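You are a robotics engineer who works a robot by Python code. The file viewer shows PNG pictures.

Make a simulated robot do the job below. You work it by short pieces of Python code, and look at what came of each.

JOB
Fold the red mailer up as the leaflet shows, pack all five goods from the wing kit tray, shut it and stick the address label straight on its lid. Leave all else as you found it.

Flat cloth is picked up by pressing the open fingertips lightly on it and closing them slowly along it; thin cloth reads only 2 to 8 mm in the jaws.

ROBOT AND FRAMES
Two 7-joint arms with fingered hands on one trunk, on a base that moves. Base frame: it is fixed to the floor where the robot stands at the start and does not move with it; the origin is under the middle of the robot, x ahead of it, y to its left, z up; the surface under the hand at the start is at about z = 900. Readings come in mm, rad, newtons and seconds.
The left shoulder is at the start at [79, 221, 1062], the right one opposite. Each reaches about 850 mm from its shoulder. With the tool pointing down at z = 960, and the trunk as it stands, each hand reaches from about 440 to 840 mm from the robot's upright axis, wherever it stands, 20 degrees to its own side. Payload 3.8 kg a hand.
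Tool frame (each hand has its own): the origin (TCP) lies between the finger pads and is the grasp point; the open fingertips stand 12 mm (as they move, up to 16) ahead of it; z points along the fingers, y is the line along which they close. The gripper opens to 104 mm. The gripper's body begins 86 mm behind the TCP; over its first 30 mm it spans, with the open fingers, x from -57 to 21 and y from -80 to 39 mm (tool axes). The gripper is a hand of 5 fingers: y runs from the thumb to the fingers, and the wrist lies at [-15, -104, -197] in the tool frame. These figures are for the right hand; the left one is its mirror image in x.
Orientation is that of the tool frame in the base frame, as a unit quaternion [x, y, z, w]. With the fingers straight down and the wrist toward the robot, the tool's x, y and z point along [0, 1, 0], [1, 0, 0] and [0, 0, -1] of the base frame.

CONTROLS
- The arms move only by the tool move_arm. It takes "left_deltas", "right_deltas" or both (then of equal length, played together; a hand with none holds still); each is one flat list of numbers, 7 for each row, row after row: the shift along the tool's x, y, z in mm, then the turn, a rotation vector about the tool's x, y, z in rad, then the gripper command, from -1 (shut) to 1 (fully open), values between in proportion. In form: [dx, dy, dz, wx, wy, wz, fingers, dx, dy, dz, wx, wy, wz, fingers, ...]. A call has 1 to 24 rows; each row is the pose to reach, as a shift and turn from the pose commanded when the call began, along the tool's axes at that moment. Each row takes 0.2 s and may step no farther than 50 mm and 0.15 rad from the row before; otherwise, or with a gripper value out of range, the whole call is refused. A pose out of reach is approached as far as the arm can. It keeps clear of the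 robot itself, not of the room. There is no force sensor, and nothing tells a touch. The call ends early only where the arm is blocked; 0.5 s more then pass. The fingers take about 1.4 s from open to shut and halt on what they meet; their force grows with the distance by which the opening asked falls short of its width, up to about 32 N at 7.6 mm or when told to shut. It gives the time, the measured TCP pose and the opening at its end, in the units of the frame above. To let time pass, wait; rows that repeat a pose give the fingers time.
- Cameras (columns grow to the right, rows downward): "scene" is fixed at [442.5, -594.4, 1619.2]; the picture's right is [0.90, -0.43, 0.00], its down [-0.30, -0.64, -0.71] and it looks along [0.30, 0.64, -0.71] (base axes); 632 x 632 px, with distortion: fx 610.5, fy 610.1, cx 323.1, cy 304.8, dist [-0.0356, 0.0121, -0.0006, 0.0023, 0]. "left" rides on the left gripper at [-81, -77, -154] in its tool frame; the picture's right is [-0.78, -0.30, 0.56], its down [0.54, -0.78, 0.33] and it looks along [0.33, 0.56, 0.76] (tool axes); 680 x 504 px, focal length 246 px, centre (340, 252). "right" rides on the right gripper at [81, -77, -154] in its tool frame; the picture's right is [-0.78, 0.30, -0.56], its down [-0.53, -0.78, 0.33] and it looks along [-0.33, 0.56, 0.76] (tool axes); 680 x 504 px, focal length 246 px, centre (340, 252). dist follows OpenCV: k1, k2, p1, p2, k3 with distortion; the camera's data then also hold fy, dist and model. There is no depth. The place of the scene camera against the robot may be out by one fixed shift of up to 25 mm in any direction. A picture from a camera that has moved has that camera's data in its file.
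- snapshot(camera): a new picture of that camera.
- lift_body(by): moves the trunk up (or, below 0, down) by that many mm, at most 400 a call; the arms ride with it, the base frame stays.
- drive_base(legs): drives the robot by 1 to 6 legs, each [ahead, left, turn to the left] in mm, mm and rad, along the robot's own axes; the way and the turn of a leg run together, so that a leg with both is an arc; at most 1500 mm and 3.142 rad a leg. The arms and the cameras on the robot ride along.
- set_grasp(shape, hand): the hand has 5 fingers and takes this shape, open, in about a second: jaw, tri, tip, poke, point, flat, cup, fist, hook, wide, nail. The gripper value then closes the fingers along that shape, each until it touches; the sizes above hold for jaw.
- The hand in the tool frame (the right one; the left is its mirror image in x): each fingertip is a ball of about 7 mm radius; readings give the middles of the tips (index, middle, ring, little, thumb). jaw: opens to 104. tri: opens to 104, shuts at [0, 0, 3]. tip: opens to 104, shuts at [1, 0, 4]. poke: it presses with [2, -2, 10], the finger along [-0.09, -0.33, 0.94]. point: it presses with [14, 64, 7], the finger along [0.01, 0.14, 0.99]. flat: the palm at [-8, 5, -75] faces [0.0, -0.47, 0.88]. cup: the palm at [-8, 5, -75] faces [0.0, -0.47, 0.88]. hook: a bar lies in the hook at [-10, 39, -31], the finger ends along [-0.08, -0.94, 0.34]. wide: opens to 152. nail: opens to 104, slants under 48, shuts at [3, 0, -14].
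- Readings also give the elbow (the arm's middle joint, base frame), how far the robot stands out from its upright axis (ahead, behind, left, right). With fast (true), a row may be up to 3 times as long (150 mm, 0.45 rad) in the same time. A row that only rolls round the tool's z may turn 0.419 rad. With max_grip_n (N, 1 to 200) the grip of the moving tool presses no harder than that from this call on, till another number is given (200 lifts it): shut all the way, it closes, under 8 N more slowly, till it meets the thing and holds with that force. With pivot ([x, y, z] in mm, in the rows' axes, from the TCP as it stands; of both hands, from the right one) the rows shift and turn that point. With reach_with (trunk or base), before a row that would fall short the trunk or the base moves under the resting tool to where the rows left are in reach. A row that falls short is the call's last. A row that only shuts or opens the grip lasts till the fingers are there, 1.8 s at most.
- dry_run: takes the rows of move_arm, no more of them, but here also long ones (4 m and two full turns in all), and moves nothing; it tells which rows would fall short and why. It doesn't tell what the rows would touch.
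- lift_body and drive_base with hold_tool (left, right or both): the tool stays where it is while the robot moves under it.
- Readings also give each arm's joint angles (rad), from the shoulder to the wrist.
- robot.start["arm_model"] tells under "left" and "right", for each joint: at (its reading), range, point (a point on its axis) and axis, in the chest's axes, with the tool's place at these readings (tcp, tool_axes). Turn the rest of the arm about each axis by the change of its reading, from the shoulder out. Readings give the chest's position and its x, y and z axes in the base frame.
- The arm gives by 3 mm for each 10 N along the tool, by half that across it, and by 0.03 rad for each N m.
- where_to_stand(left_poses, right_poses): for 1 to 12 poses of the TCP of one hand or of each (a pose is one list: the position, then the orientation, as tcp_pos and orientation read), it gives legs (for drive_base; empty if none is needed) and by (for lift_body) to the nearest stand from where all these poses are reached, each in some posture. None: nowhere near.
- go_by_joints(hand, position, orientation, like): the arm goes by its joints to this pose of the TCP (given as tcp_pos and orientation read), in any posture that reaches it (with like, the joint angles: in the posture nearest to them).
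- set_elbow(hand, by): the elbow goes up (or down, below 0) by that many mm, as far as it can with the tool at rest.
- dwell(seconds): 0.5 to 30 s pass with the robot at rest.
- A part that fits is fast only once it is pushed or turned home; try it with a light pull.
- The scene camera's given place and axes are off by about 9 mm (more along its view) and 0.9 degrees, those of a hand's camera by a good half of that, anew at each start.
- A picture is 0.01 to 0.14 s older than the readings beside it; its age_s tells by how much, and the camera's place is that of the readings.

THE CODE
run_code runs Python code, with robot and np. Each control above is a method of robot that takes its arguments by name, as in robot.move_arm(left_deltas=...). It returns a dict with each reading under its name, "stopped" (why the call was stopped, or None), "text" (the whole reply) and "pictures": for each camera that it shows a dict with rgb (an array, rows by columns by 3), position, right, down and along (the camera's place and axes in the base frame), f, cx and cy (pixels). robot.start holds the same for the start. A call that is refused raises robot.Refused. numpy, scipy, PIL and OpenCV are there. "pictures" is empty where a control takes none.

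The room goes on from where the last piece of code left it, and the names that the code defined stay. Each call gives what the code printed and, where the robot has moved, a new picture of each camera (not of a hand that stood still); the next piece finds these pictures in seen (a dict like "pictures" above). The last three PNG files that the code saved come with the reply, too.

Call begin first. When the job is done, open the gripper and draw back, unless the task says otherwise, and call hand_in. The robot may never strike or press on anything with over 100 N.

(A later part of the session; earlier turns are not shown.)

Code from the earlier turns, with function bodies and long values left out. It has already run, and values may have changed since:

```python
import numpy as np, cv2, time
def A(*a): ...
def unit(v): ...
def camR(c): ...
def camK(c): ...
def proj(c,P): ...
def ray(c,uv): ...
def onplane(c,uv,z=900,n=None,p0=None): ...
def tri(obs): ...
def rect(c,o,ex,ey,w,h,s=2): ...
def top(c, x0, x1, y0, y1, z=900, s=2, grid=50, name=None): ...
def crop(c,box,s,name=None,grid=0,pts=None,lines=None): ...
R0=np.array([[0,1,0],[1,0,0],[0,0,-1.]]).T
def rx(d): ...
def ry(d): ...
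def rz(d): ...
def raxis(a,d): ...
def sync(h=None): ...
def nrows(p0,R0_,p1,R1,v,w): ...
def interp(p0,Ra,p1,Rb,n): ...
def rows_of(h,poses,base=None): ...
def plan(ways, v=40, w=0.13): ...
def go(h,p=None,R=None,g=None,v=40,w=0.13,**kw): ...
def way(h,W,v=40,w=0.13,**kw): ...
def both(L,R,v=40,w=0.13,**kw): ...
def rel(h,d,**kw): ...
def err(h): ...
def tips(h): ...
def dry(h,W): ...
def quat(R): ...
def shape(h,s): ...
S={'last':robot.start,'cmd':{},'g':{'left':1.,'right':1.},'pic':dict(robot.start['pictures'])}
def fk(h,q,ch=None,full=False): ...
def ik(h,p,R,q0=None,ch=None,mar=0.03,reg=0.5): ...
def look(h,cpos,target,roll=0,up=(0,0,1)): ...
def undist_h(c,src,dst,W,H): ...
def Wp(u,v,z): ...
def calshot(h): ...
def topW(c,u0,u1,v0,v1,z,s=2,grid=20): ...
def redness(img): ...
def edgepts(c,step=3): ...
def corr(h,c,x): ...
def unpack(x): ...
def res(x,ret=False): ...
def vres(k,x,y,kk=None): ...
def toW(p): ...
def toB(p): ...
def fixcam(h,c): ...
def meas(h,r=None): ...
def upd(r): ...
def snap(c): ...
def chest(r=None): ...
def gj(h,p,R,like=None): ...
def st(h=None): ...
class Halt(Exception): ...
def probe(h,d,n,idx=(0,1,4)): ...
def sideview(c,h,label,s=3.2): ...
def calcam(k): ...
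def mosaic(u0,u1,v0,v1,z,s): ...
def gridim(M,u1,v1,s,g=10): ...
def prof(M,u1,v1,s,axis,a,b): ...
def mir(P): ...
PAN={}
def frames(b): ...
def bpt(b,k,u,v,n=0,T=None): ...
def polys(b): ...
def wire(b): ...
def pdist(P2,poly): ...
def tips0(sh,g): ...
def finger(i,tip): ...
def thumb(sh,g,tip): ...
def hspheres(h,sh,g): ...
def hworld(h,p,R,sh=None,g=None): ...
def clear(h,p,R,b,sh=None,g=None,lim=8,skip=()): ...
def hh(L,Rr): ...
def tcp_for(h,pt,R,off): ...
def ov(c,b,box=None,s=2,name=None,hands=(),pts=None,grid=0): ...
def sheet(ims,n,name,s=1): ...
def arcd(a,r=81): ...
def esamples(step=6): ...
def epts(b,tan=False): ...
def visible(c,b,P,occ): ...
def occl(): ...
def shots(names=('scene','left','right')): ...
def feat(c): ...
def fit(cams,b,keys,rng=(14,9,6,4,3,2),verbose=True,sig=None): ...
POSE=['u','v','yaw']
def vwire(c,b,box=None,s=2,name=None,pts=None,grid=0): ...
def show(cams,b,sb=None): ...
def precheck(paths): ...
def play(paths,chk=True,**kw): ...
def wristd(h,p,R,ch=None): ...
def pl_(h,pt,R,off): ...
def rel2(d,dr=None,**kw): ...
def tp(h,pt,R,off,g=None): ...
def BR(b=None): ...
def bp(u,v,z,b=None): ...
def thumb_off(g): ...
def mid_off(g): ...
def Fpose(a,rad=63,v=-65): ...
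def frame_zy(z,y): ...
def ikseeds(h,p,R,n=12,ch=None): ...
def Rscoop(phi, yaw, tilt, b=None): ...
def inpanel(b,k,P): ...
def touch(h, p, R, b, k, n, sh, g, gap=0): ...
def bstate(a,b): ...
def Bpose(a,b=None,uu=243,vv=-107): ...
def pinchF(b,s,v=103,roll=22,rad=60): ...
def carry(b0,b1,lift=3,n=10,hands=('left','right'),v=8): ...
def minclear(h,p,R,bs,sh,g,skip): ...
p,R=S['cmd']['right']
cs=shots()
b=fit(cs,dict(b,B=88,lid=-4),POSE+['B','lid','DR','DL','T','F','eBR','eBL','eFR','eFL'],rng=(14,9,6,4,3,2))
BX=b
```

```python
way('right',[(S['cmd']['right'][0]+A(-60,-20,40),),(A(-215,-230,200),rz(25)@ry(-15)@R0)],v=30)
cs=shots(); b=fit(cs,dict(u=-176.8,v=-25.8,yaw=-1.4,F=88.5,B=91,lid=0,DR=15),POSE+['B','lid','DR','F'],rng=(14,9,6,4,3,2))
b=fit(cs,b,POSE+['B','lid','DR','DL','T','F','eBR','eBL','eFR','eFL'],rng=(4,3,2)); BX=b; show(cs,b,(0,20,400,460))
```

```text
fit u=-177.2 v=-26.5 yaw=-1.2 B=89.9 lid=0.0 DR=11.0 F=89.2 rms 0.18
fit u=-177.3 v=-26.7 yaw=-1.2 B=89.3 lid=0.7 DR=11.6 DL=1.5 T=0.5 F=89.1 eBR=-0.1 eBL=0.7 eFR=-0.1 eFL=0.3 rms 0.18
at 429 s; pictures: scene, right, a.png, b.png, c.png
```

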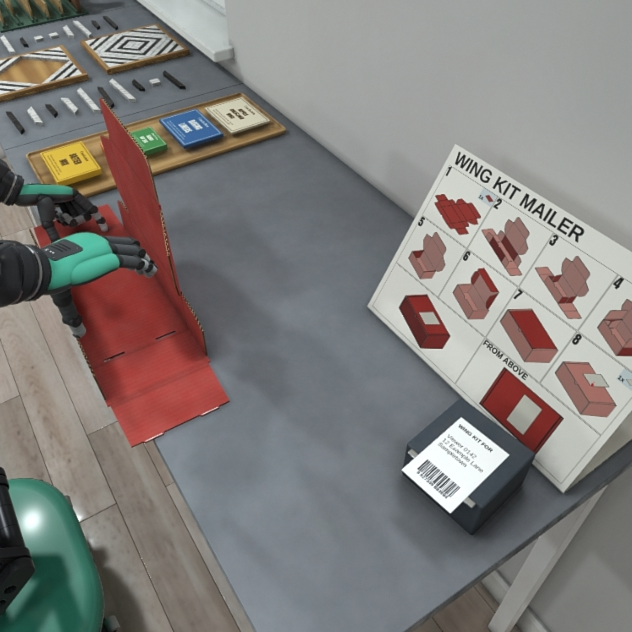

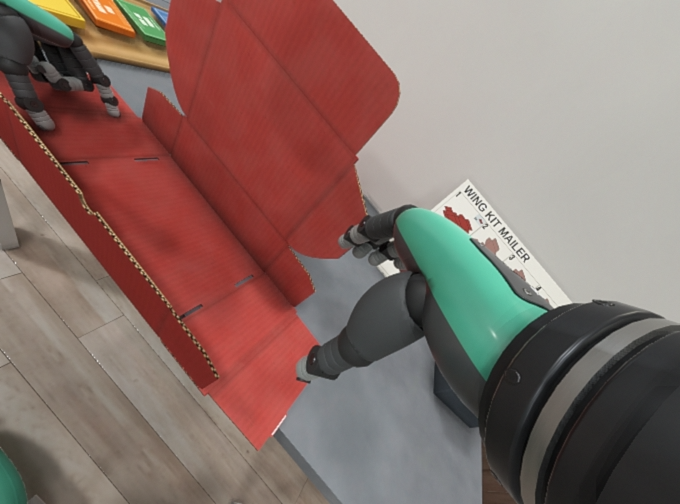

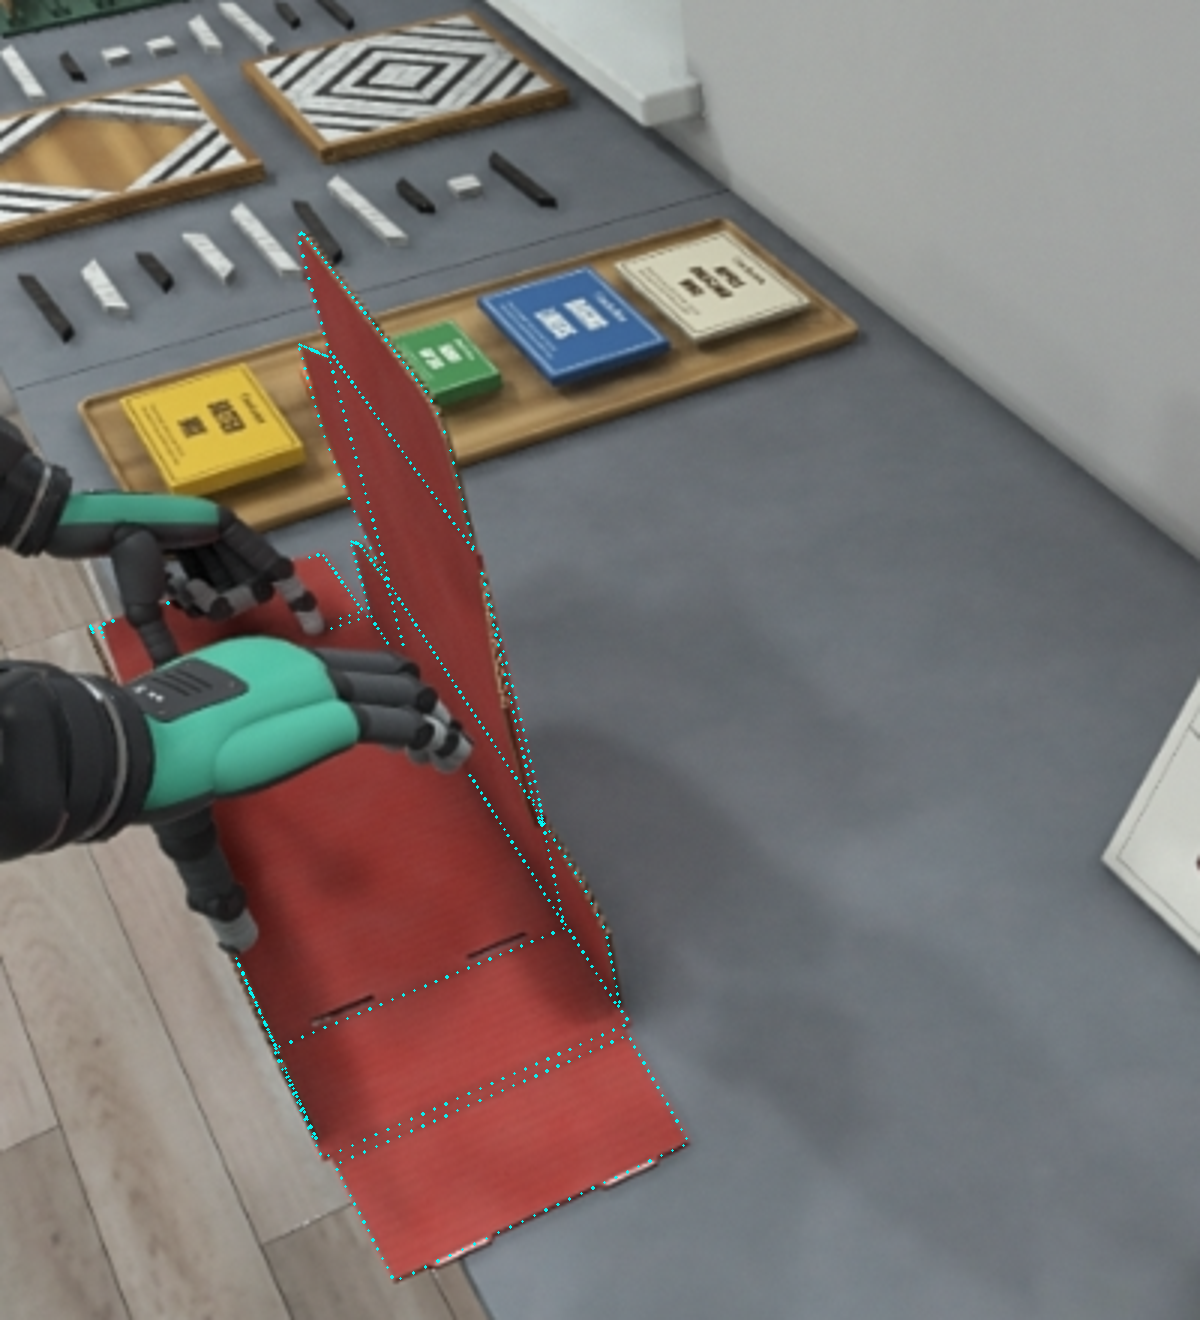

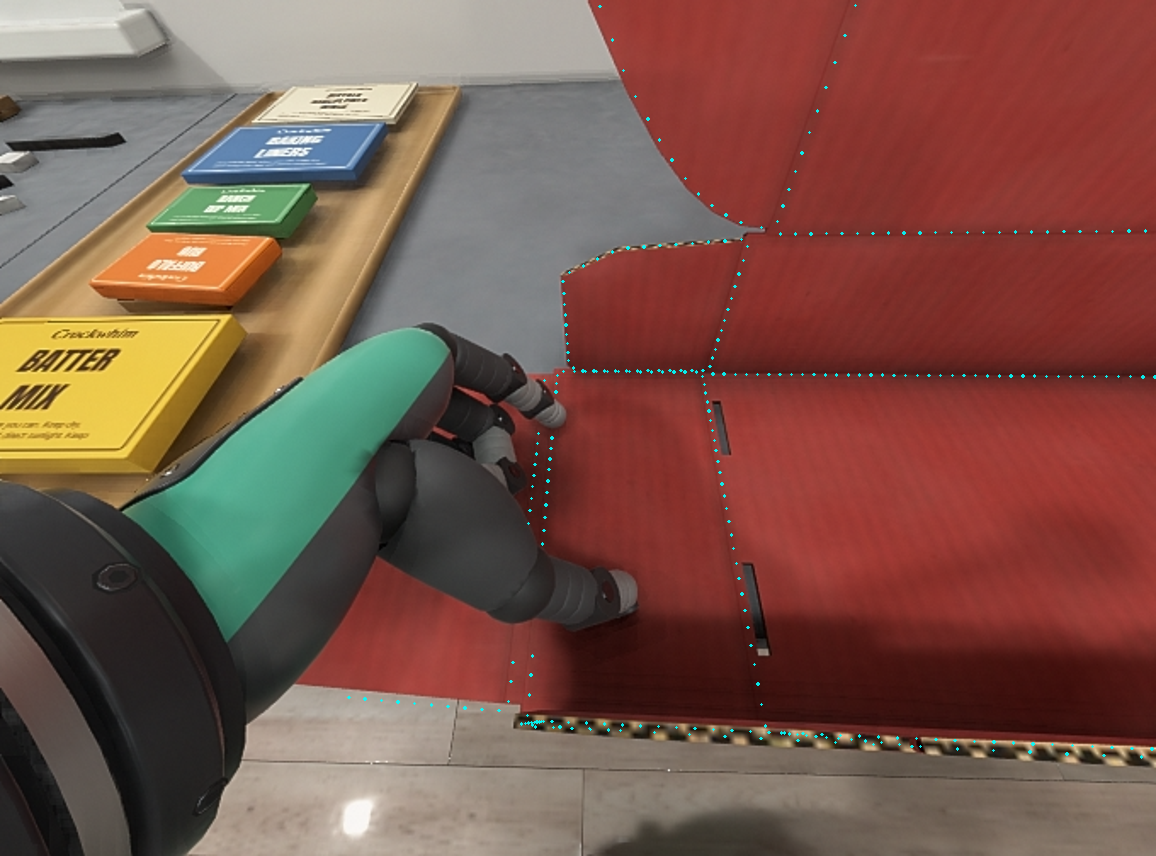

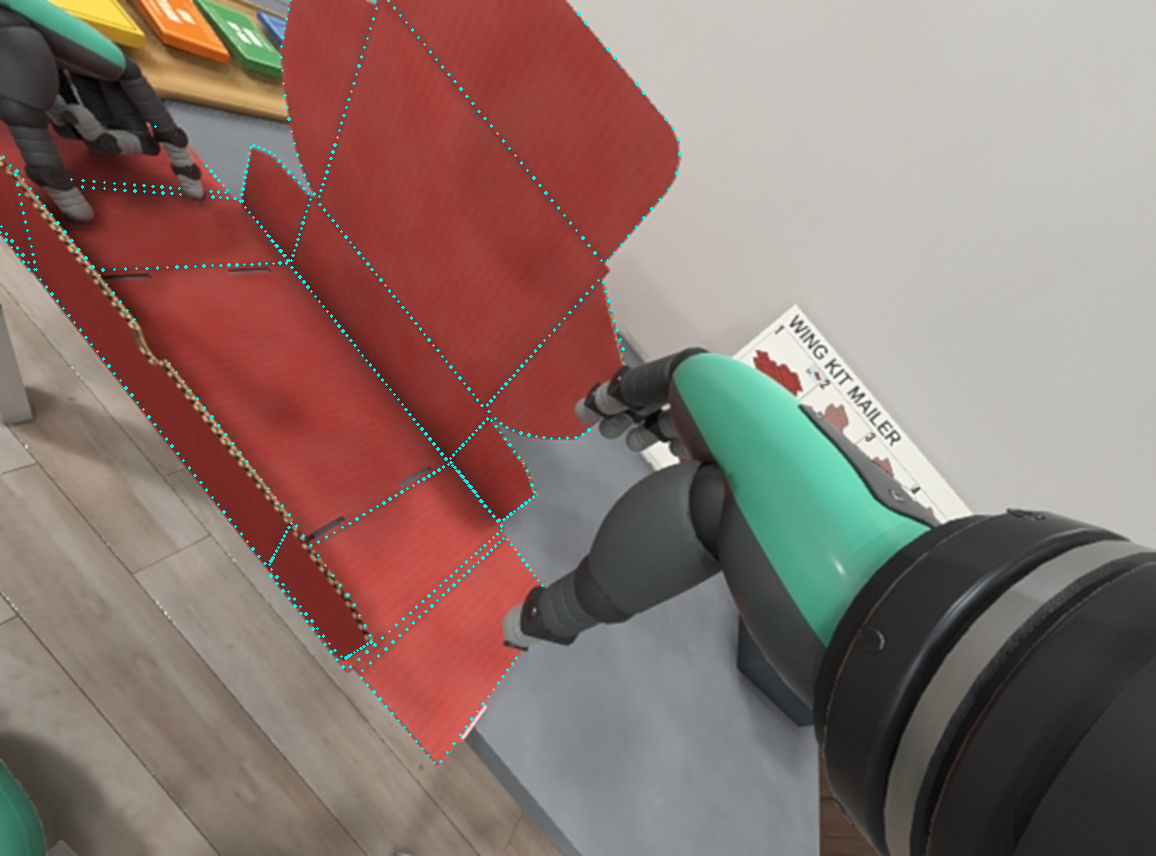

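```python
for k in ['eBR','eBL','eFR','eFL','T','DL']: BX[k]=0
PT=A(13.9,63.5,0.8)
def Epose(k,a,b=None,rad=55,hz=48):
    b=b or BX; h='left' if k[-1]=='L' else 'right'; s=1 if h=='left' else -1; fr=k[1]=='F'
    yaw=np.interp(a,[0,60,110],[72,80,90] if fr else [80,88,90])
    R=BR(b)@rz(-s*yaw)@ry(-40)@R0; bb=dict(b); bb[k]=a
    p=tcp_for(h,bpt(bb,k,(-1 if fr else 1)*(81.2+hz),s*(122.5+rad),-8.5),R,PT)
    return touch(h,p,R,bb,k,frames(bb)[k][0][:,2],'point',1),R
for k in ['eFR','eBR']:
    for a in [-12,0,30,60,90,112]:
        p,R=Epose(k,a); bb=dict(BX); bb[k]=a; print(k,a,p.round(),wristd('right',p,R),clear('right',p,R,bb,'point',1,lim=15))
```

```text
eFR -12 [-285. -250.   10.] 377 {'eFR': ('idx3', 0.2)}
eFR 0 [-274. -253.   10.] 386 {'eFR': ('idx3', 0.2)}
eFR 30 [-242. -251.   11.] 421 {'eFR': ('idx3', 0.2)}
eFR 60 [-215. -234.   11.] 447 {'eFR': ('idx3', 0.2)}
eFR 90 [-198. -207.   11.] 470 {'eFR': ('idx3', 0.2)}
eFR 112 [-195. -185.   11.] 478 {'eFR': ('idx3', 0.2)}
eBR -12 [ -68. -253.   10.] 581 {'eBR': ('idx2', 0.2)}
eBR 0 [ -84. -257.   10.] 568 {'eBR': ('idx2', 0.2)}
eBR 30 [-112. -253.   11.] 555 {'eBR': ('idx3', 0.2)}
eBR 60 [-131. -234.   11.] 544 {'eBR': ('idx3', 0.2)}
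eBR 90 [-141. -208.   11.] 530 {'eBR': ('idx3', 0.2)}
eBR 112 [-139. -186.   11.] 528 {'eBR': ('idx3', 0.2)}
at 429 s; pictures: none, as the robot has not moved
```

```python
def pathclear(h,W,b,sh=None,g=None,lim=6,skip=()):
    P=plan({h:W},15,0.1)[h]; out={}
    for i,(p,R,gg) in enumerate(P):
        for k,(n,d) in clear(h,p,R,b,sh,gg if g is None else g,lim,skip).items():
            if k not in out or d<out[k][1]: out[k]=(n,d,f'{i}/{len(P)}')
    return out
go('right',(-215,-270,190),rz(40)@ry(-25)@R0); shape('right','point')
p,R=Epose('eFR',-14)
W=[(p+A(10,-60,70),R),(p+A(-2,-40,0),R),(p,R)]; print(pathclear('right',W,BX))
way('right',W,v=25); st('right')
way('right',[Epose('eFR',a) for a in range(-10,111,6)],v=10); st()
cs=shots(); b=fit(cs,dict(BX,eFR=108),POSE+['F','eFR'])
way('right',[Epose('eFR',a) for a in range(104,59,-6)],v=12)
cs=shots(); b=fit(cs,dict(b,eFR=85),POSE+['F','eFR'],rng=(20,14,9,6,4,3,2)); show(cs,b,(0,120,360,480))
```

```text
{}
right point p [-284.4 -249.8    9.2] err [ 3.4 -0.7 -0.8] [-0.1 -0.   0.1] w 0.0 q [-0.19  0.53  0.42  2.04  1.91 -1.41 -1.22] elb [-654. -404.   21.]
left tip p [-172.4  168.7   12.4] err [3.3 1.4 7.9] [-0.  -0.5 -0.1] w 80.7 q [ 1.39  1.42 -1.57  2.28  0.66 -0.71  1.77] elb [-534.  481.  239.]
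right point p [-193.6 -187.5    9.6] err [ 0.7 -0.6 -1.5] [0.2 0.  0.1] w 0.0 q [ 0.42  0.54 -0.04  1.57  1.89 -1.58 -1.29] elb [-504. -391.   31.]
fit u=-175.4 v=-25.8 yaw=-0.9 F=89.8 eFR=111.0(?2) rms 0.18
fit u=-175.5 v=-26.3 yaw=-0.8 F=88.6 eFR=72.5(?1) rms 0.18
at 441 s; pictures: scene, right, a.png, b.png, c.png
```

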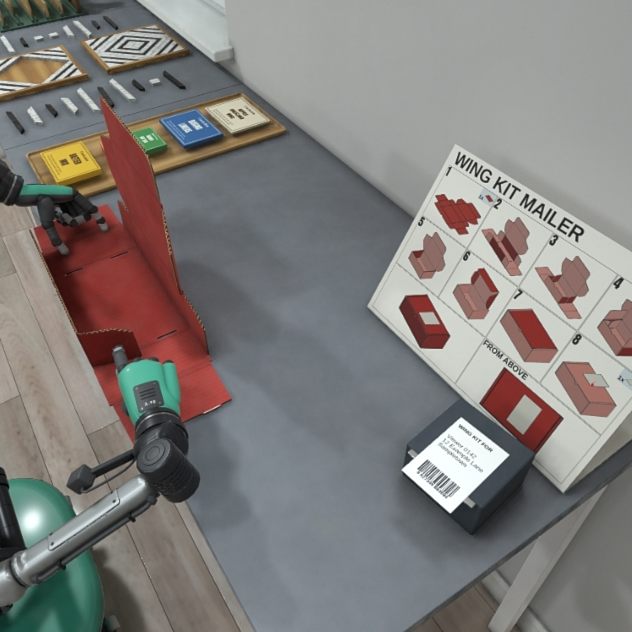

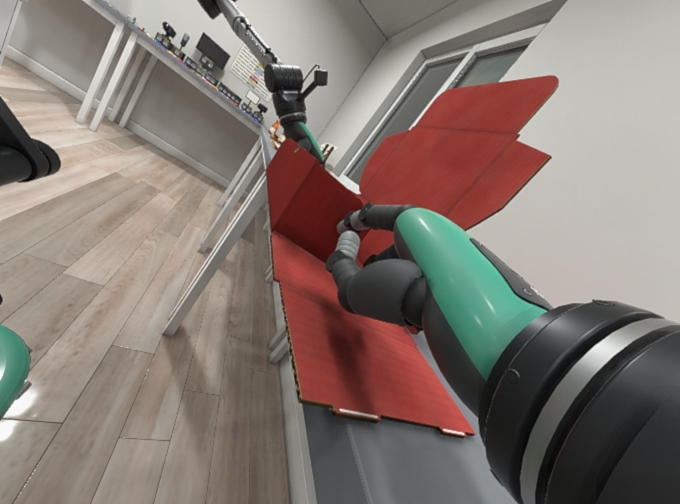

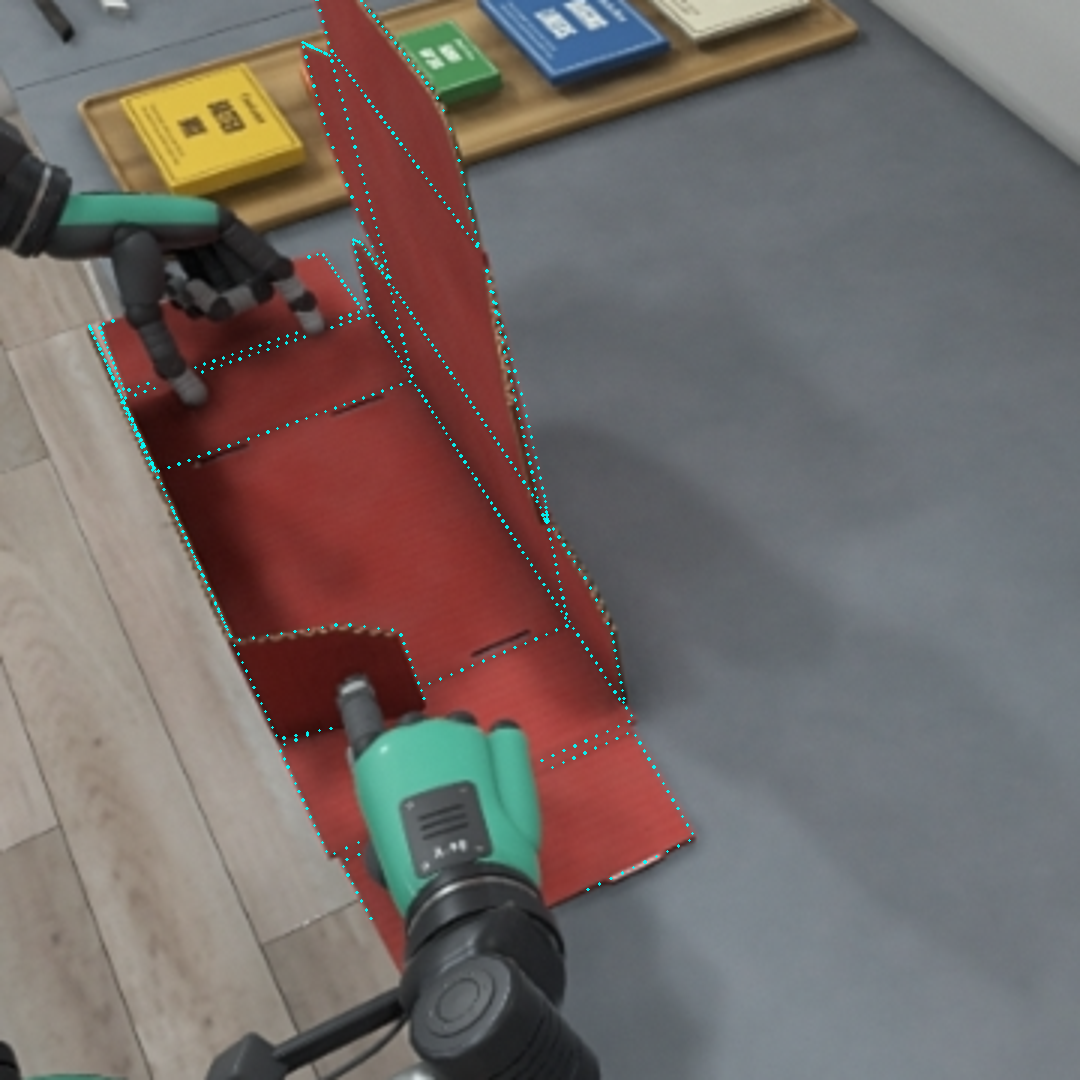

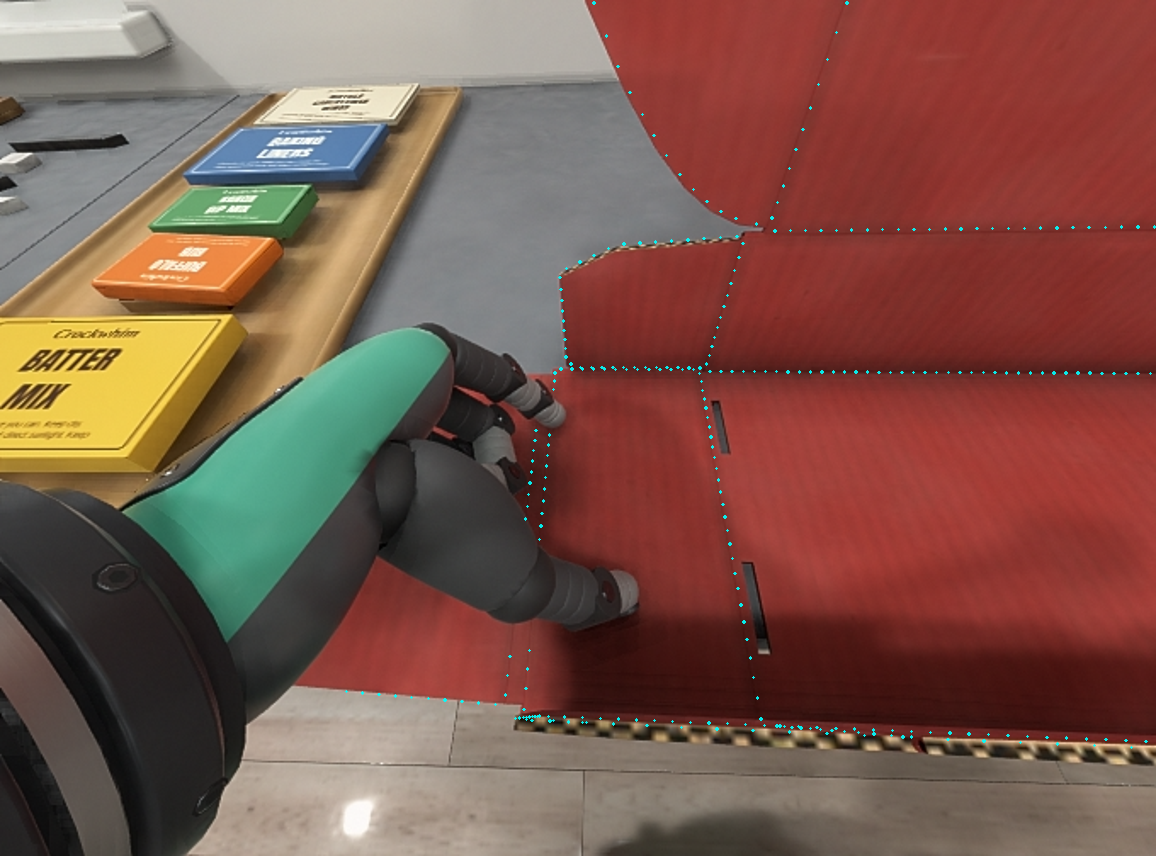

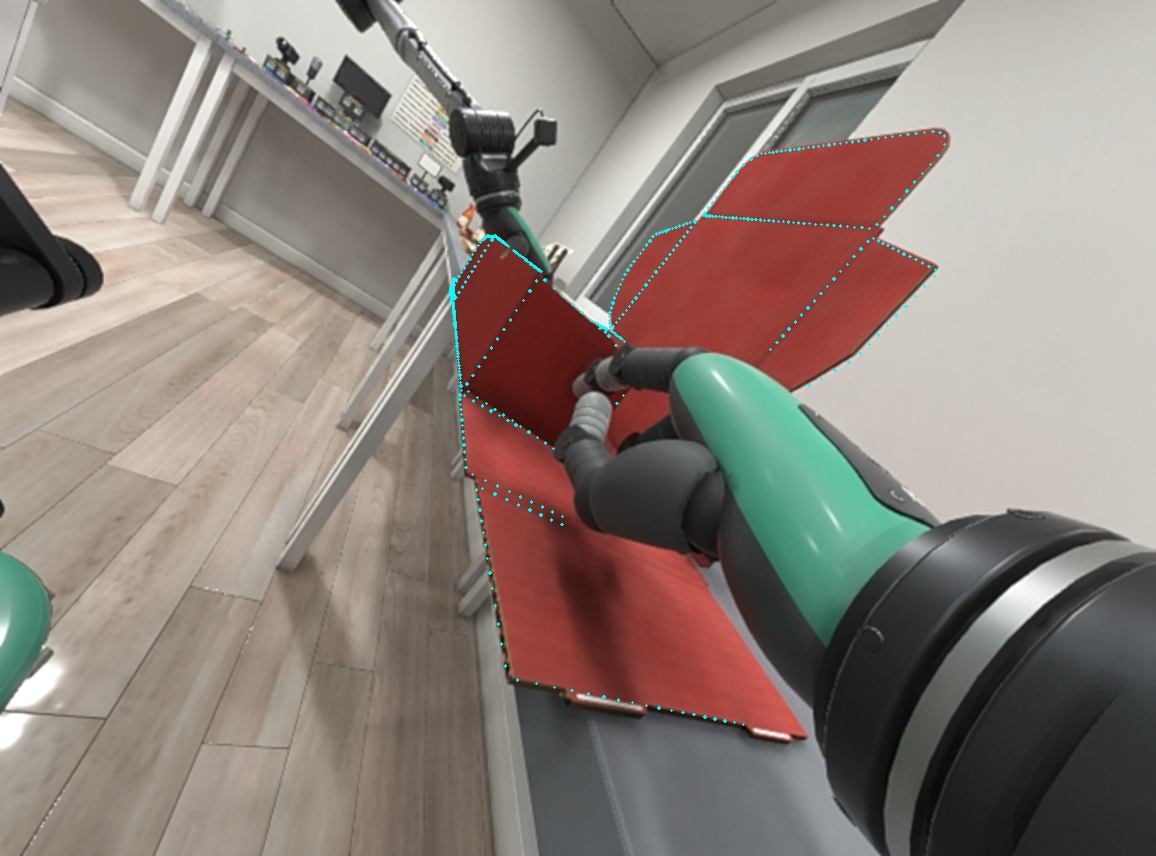

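```python
BX=b
for a in [120,128]: p,R=Epose('eFR',a); print(clear('right',p,R,dict(BX,eFR=a),lim=10))
way('right',[Epose('eFR',a) for a in list(range(66,127,6))],v=10)
cs=shots(); b=fit(cs,dict(BX,eFR=124),POSE+['F','eFR'])
way('right',[Epose('eFR',a) for a in range(120,65,-6)],v=12)
cs=shots(); BX=fit(cs,dict(b,eFR=85),POSE+['F','eFR'],rng=(20,14,9,6,4,3,2))
p0_,R0_=S['cmd']['right']; p,R=Epose('eBR',-14)
W=[(p0_+A(0,-70,0),),(p+A(0,-52,0),R),(p,R)]; print(pathclear('right',W,BX))
way('right',W,v=25); st('right')
way('right',[Epose('eBR',a) for a in range(-10,60,6)],v=10)
cs=shots(); b=fit(cs,dict(BX,eBR=55),POSE+['B','lid','eBR']); BX=dict(BX,u=b['u'],v=b['v'],yaw=b['yaw'])
way('right',[Epose('eBR',a) for a in list(range(60,127,6))],v=10)
cs=shots(); b=fit(cs,dict(b,eBR=124),POSE+['B','lid','eBR'])
way('right',[Epose('eBR',a) for a in range(120,65,-6)],v=12); rel('right',(0,-50,0))
cs=shots(); BX=fit(cs,dict(b,eBR=85,B=89.5,lid=0),POSE+['F','B','lid','eFR','eBR','DR'],rng=(20,14,9,6,4,3,2)); show(cs,BX,(0,120,360,480))
```

```text
{'eFR': ('idx3', 0.2)}
{'eFR': ('idx3', 0.2)}
fit u=-175.0 v=-25.1 yaw=-0.9 F=85.9 eFR=124.7(?2) rms 0.19
fit u=-175.7 v=-26.4 yaw=-0.8 F=85.5 eFR=84.0(?2) rms 0.18
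{}
right point p [ -58.3 -250.9    9.6] err [ 3.7 -0.4 -0.3] [ 0.   0.1 -0.2] w 95.9 q [ 0.9   0.47 -0.12  0.86  1.77 -1.61 -1.5 ] elb [-403. -373.   94.]
fit u=-184.5 v=-26.9 yaw=-3.4 B=89.6 lid=0.3(?1) eBR=39.6(?2) rms 0.14
fit u=-190.2(?1) v=-16.0 yaw=-6.0 B=99.0 lid=-14.9 eBR=134.8(?2) rms 0.12
fit u=-200.0 v=-12.5 yaw=-8.7 F=88.0 B=93.6 lid=-6.1 eFR=79.7(?3) eBR=94.6(?1) DR=12.4 rms 0.15
at 458 s; pictures: scene, right, a.png, b.png, c.png
```

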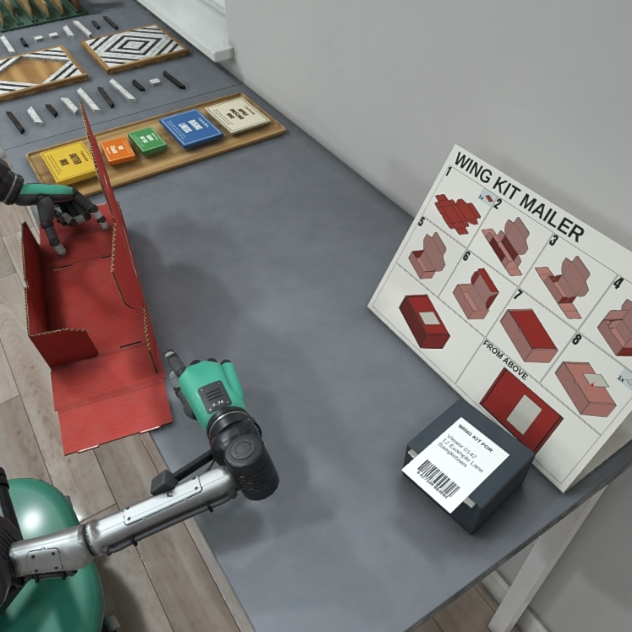

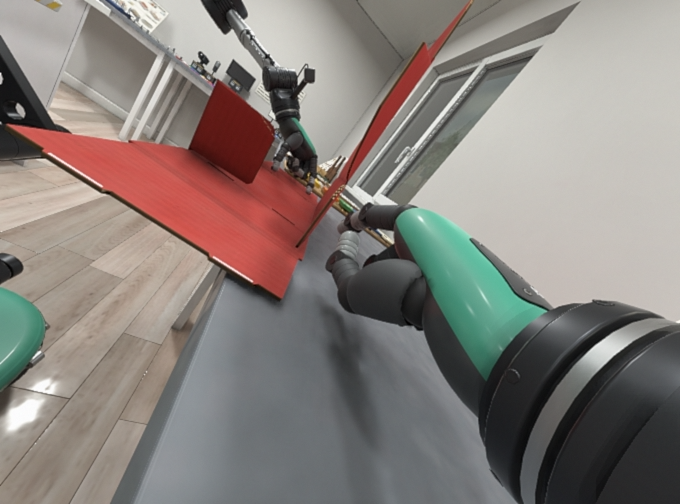

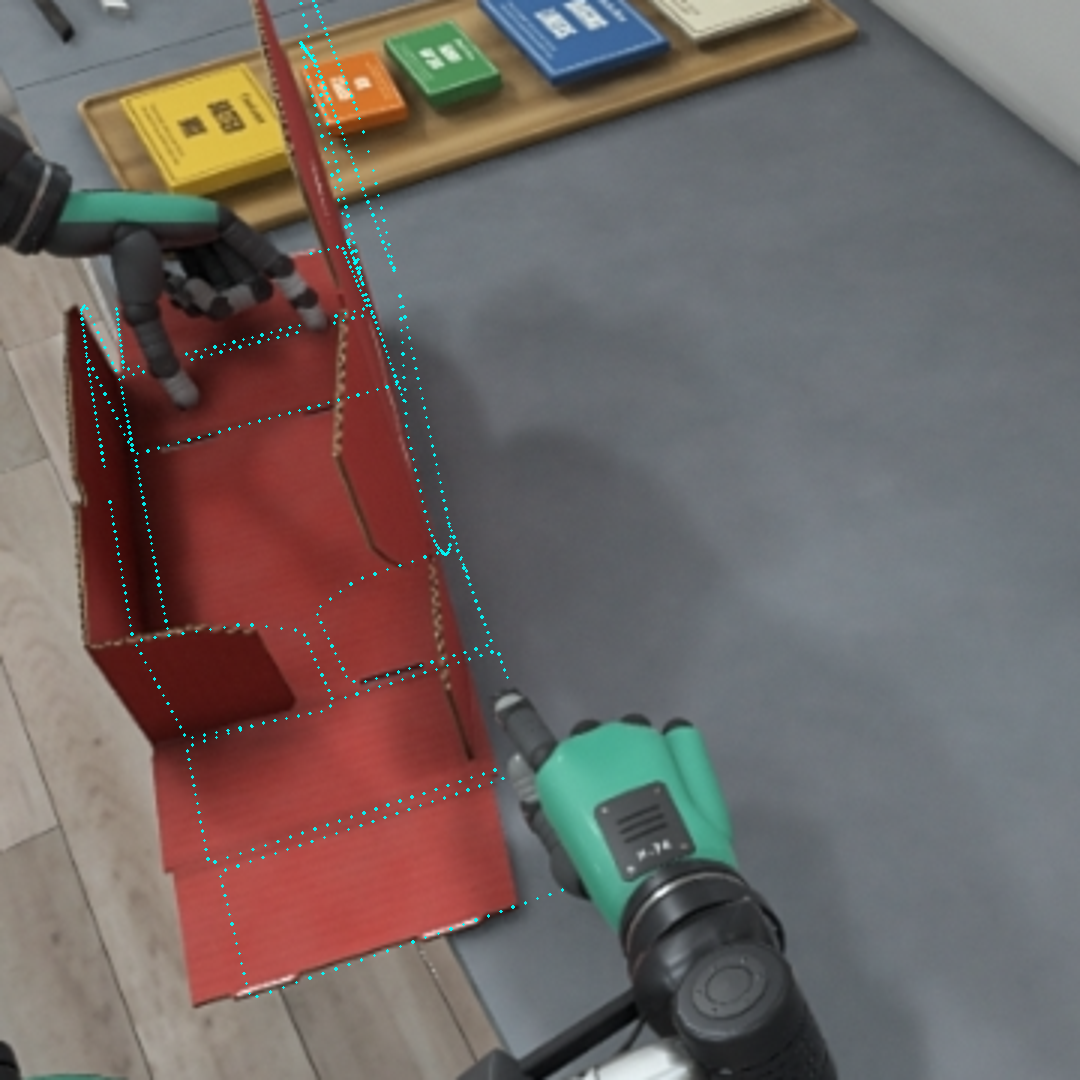

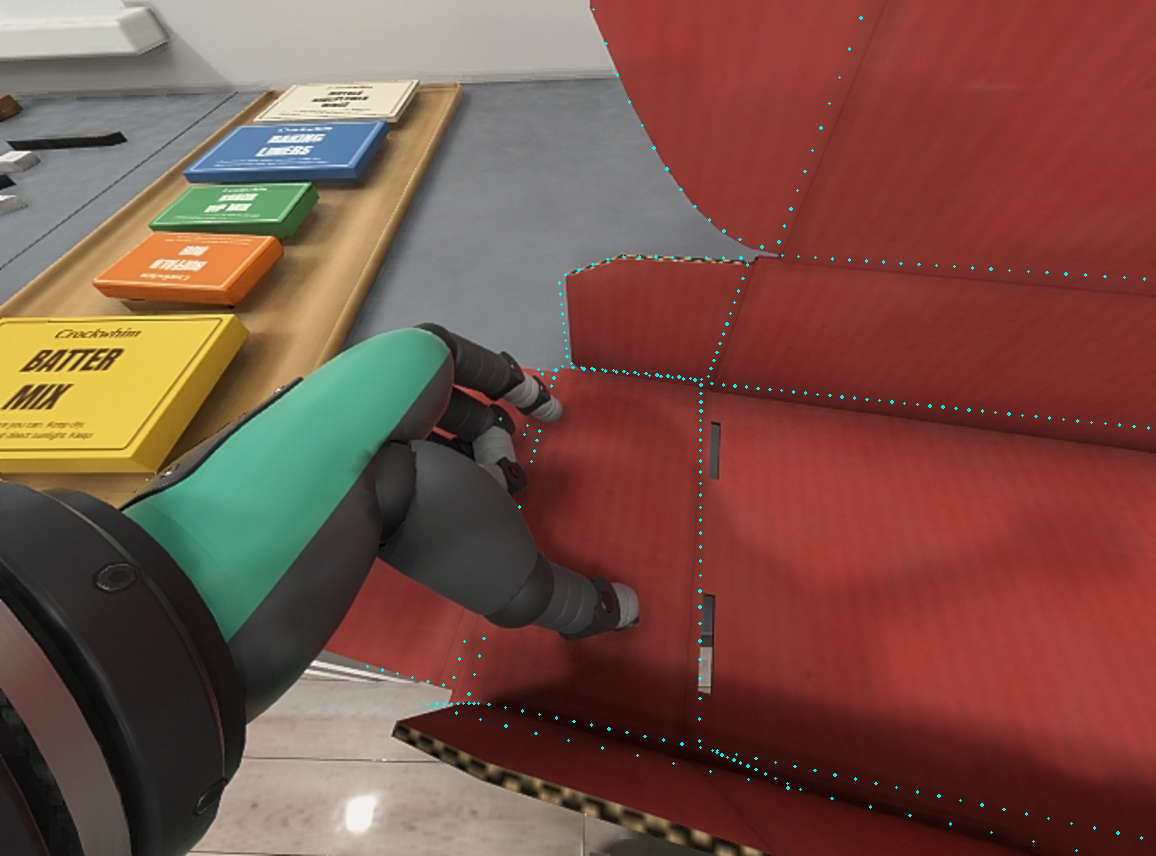

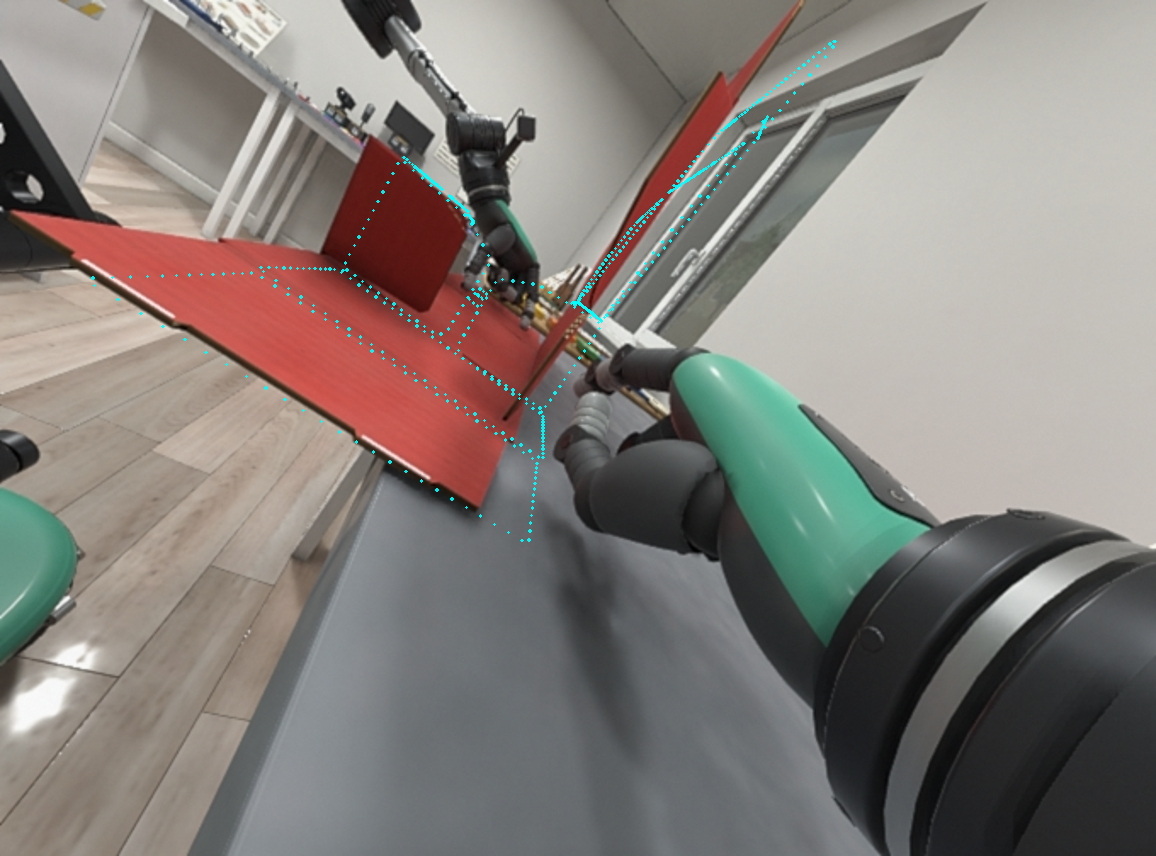

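```python
b=dict(BX,u=-213,v=-20,yaw=-12.5,F=86,B=90,lid=0,eBR=15,eFR=84,DR=12)
b=fit(cs,b,POSE,rng=(30,20,14,9,6)); b=fit(cs,b,POSE+['F','B','lid','eFR','eBR','DR','eFL','eBL'],rng=(14,9,6,4,3,2)); show(cs,b,(0,60,360,480)); st()
def com(b):
    m=0;c=0
    for k,P in polys(b).items():
        q=np.array(PAN[k][3]); a=abs(np.sum(q[:,0]*np.roll(q[:,1],-1)-q[:,1]*np.roll(q[:,0],-1)))/2; m+=a; c=c+a*P.mean(0)
    return c/m
print(com(b))
```

```text
fit u=-209.7 v=-7.5 yaw=-11.3 rms 0.61
fit u=-210.0 v=-7.1 yaw=-11.3 F=84.5 B=88.6 lid=1.7 eFR=81.2(?1) eBR=7.7 DR=9.8 eFL=0.6 eBL=3.0 rms 0.20
left tip p [-172.   169.    12.2] err [3.7 1.7 7.7] [-0.1 -0.3 -0.3] w 83.3 q [ 1.39  1.42 -1.57  2.28  0.68 -0.71  1.76] elb [-534.  484.  239.]
right point p [-147.6 -282.    11.4] err [ 1.5 -0.8  0.5] [ 0.1 -0.   0.3] w 96.0 q [ 0.61  0.61 -0.02  1.22  1.92 -1.71 -1.42] elb [-468. -415.   64.]
[-184.657  -11.123   70.002]
at 458 s; pictures: a.png, b.png, c.png
```

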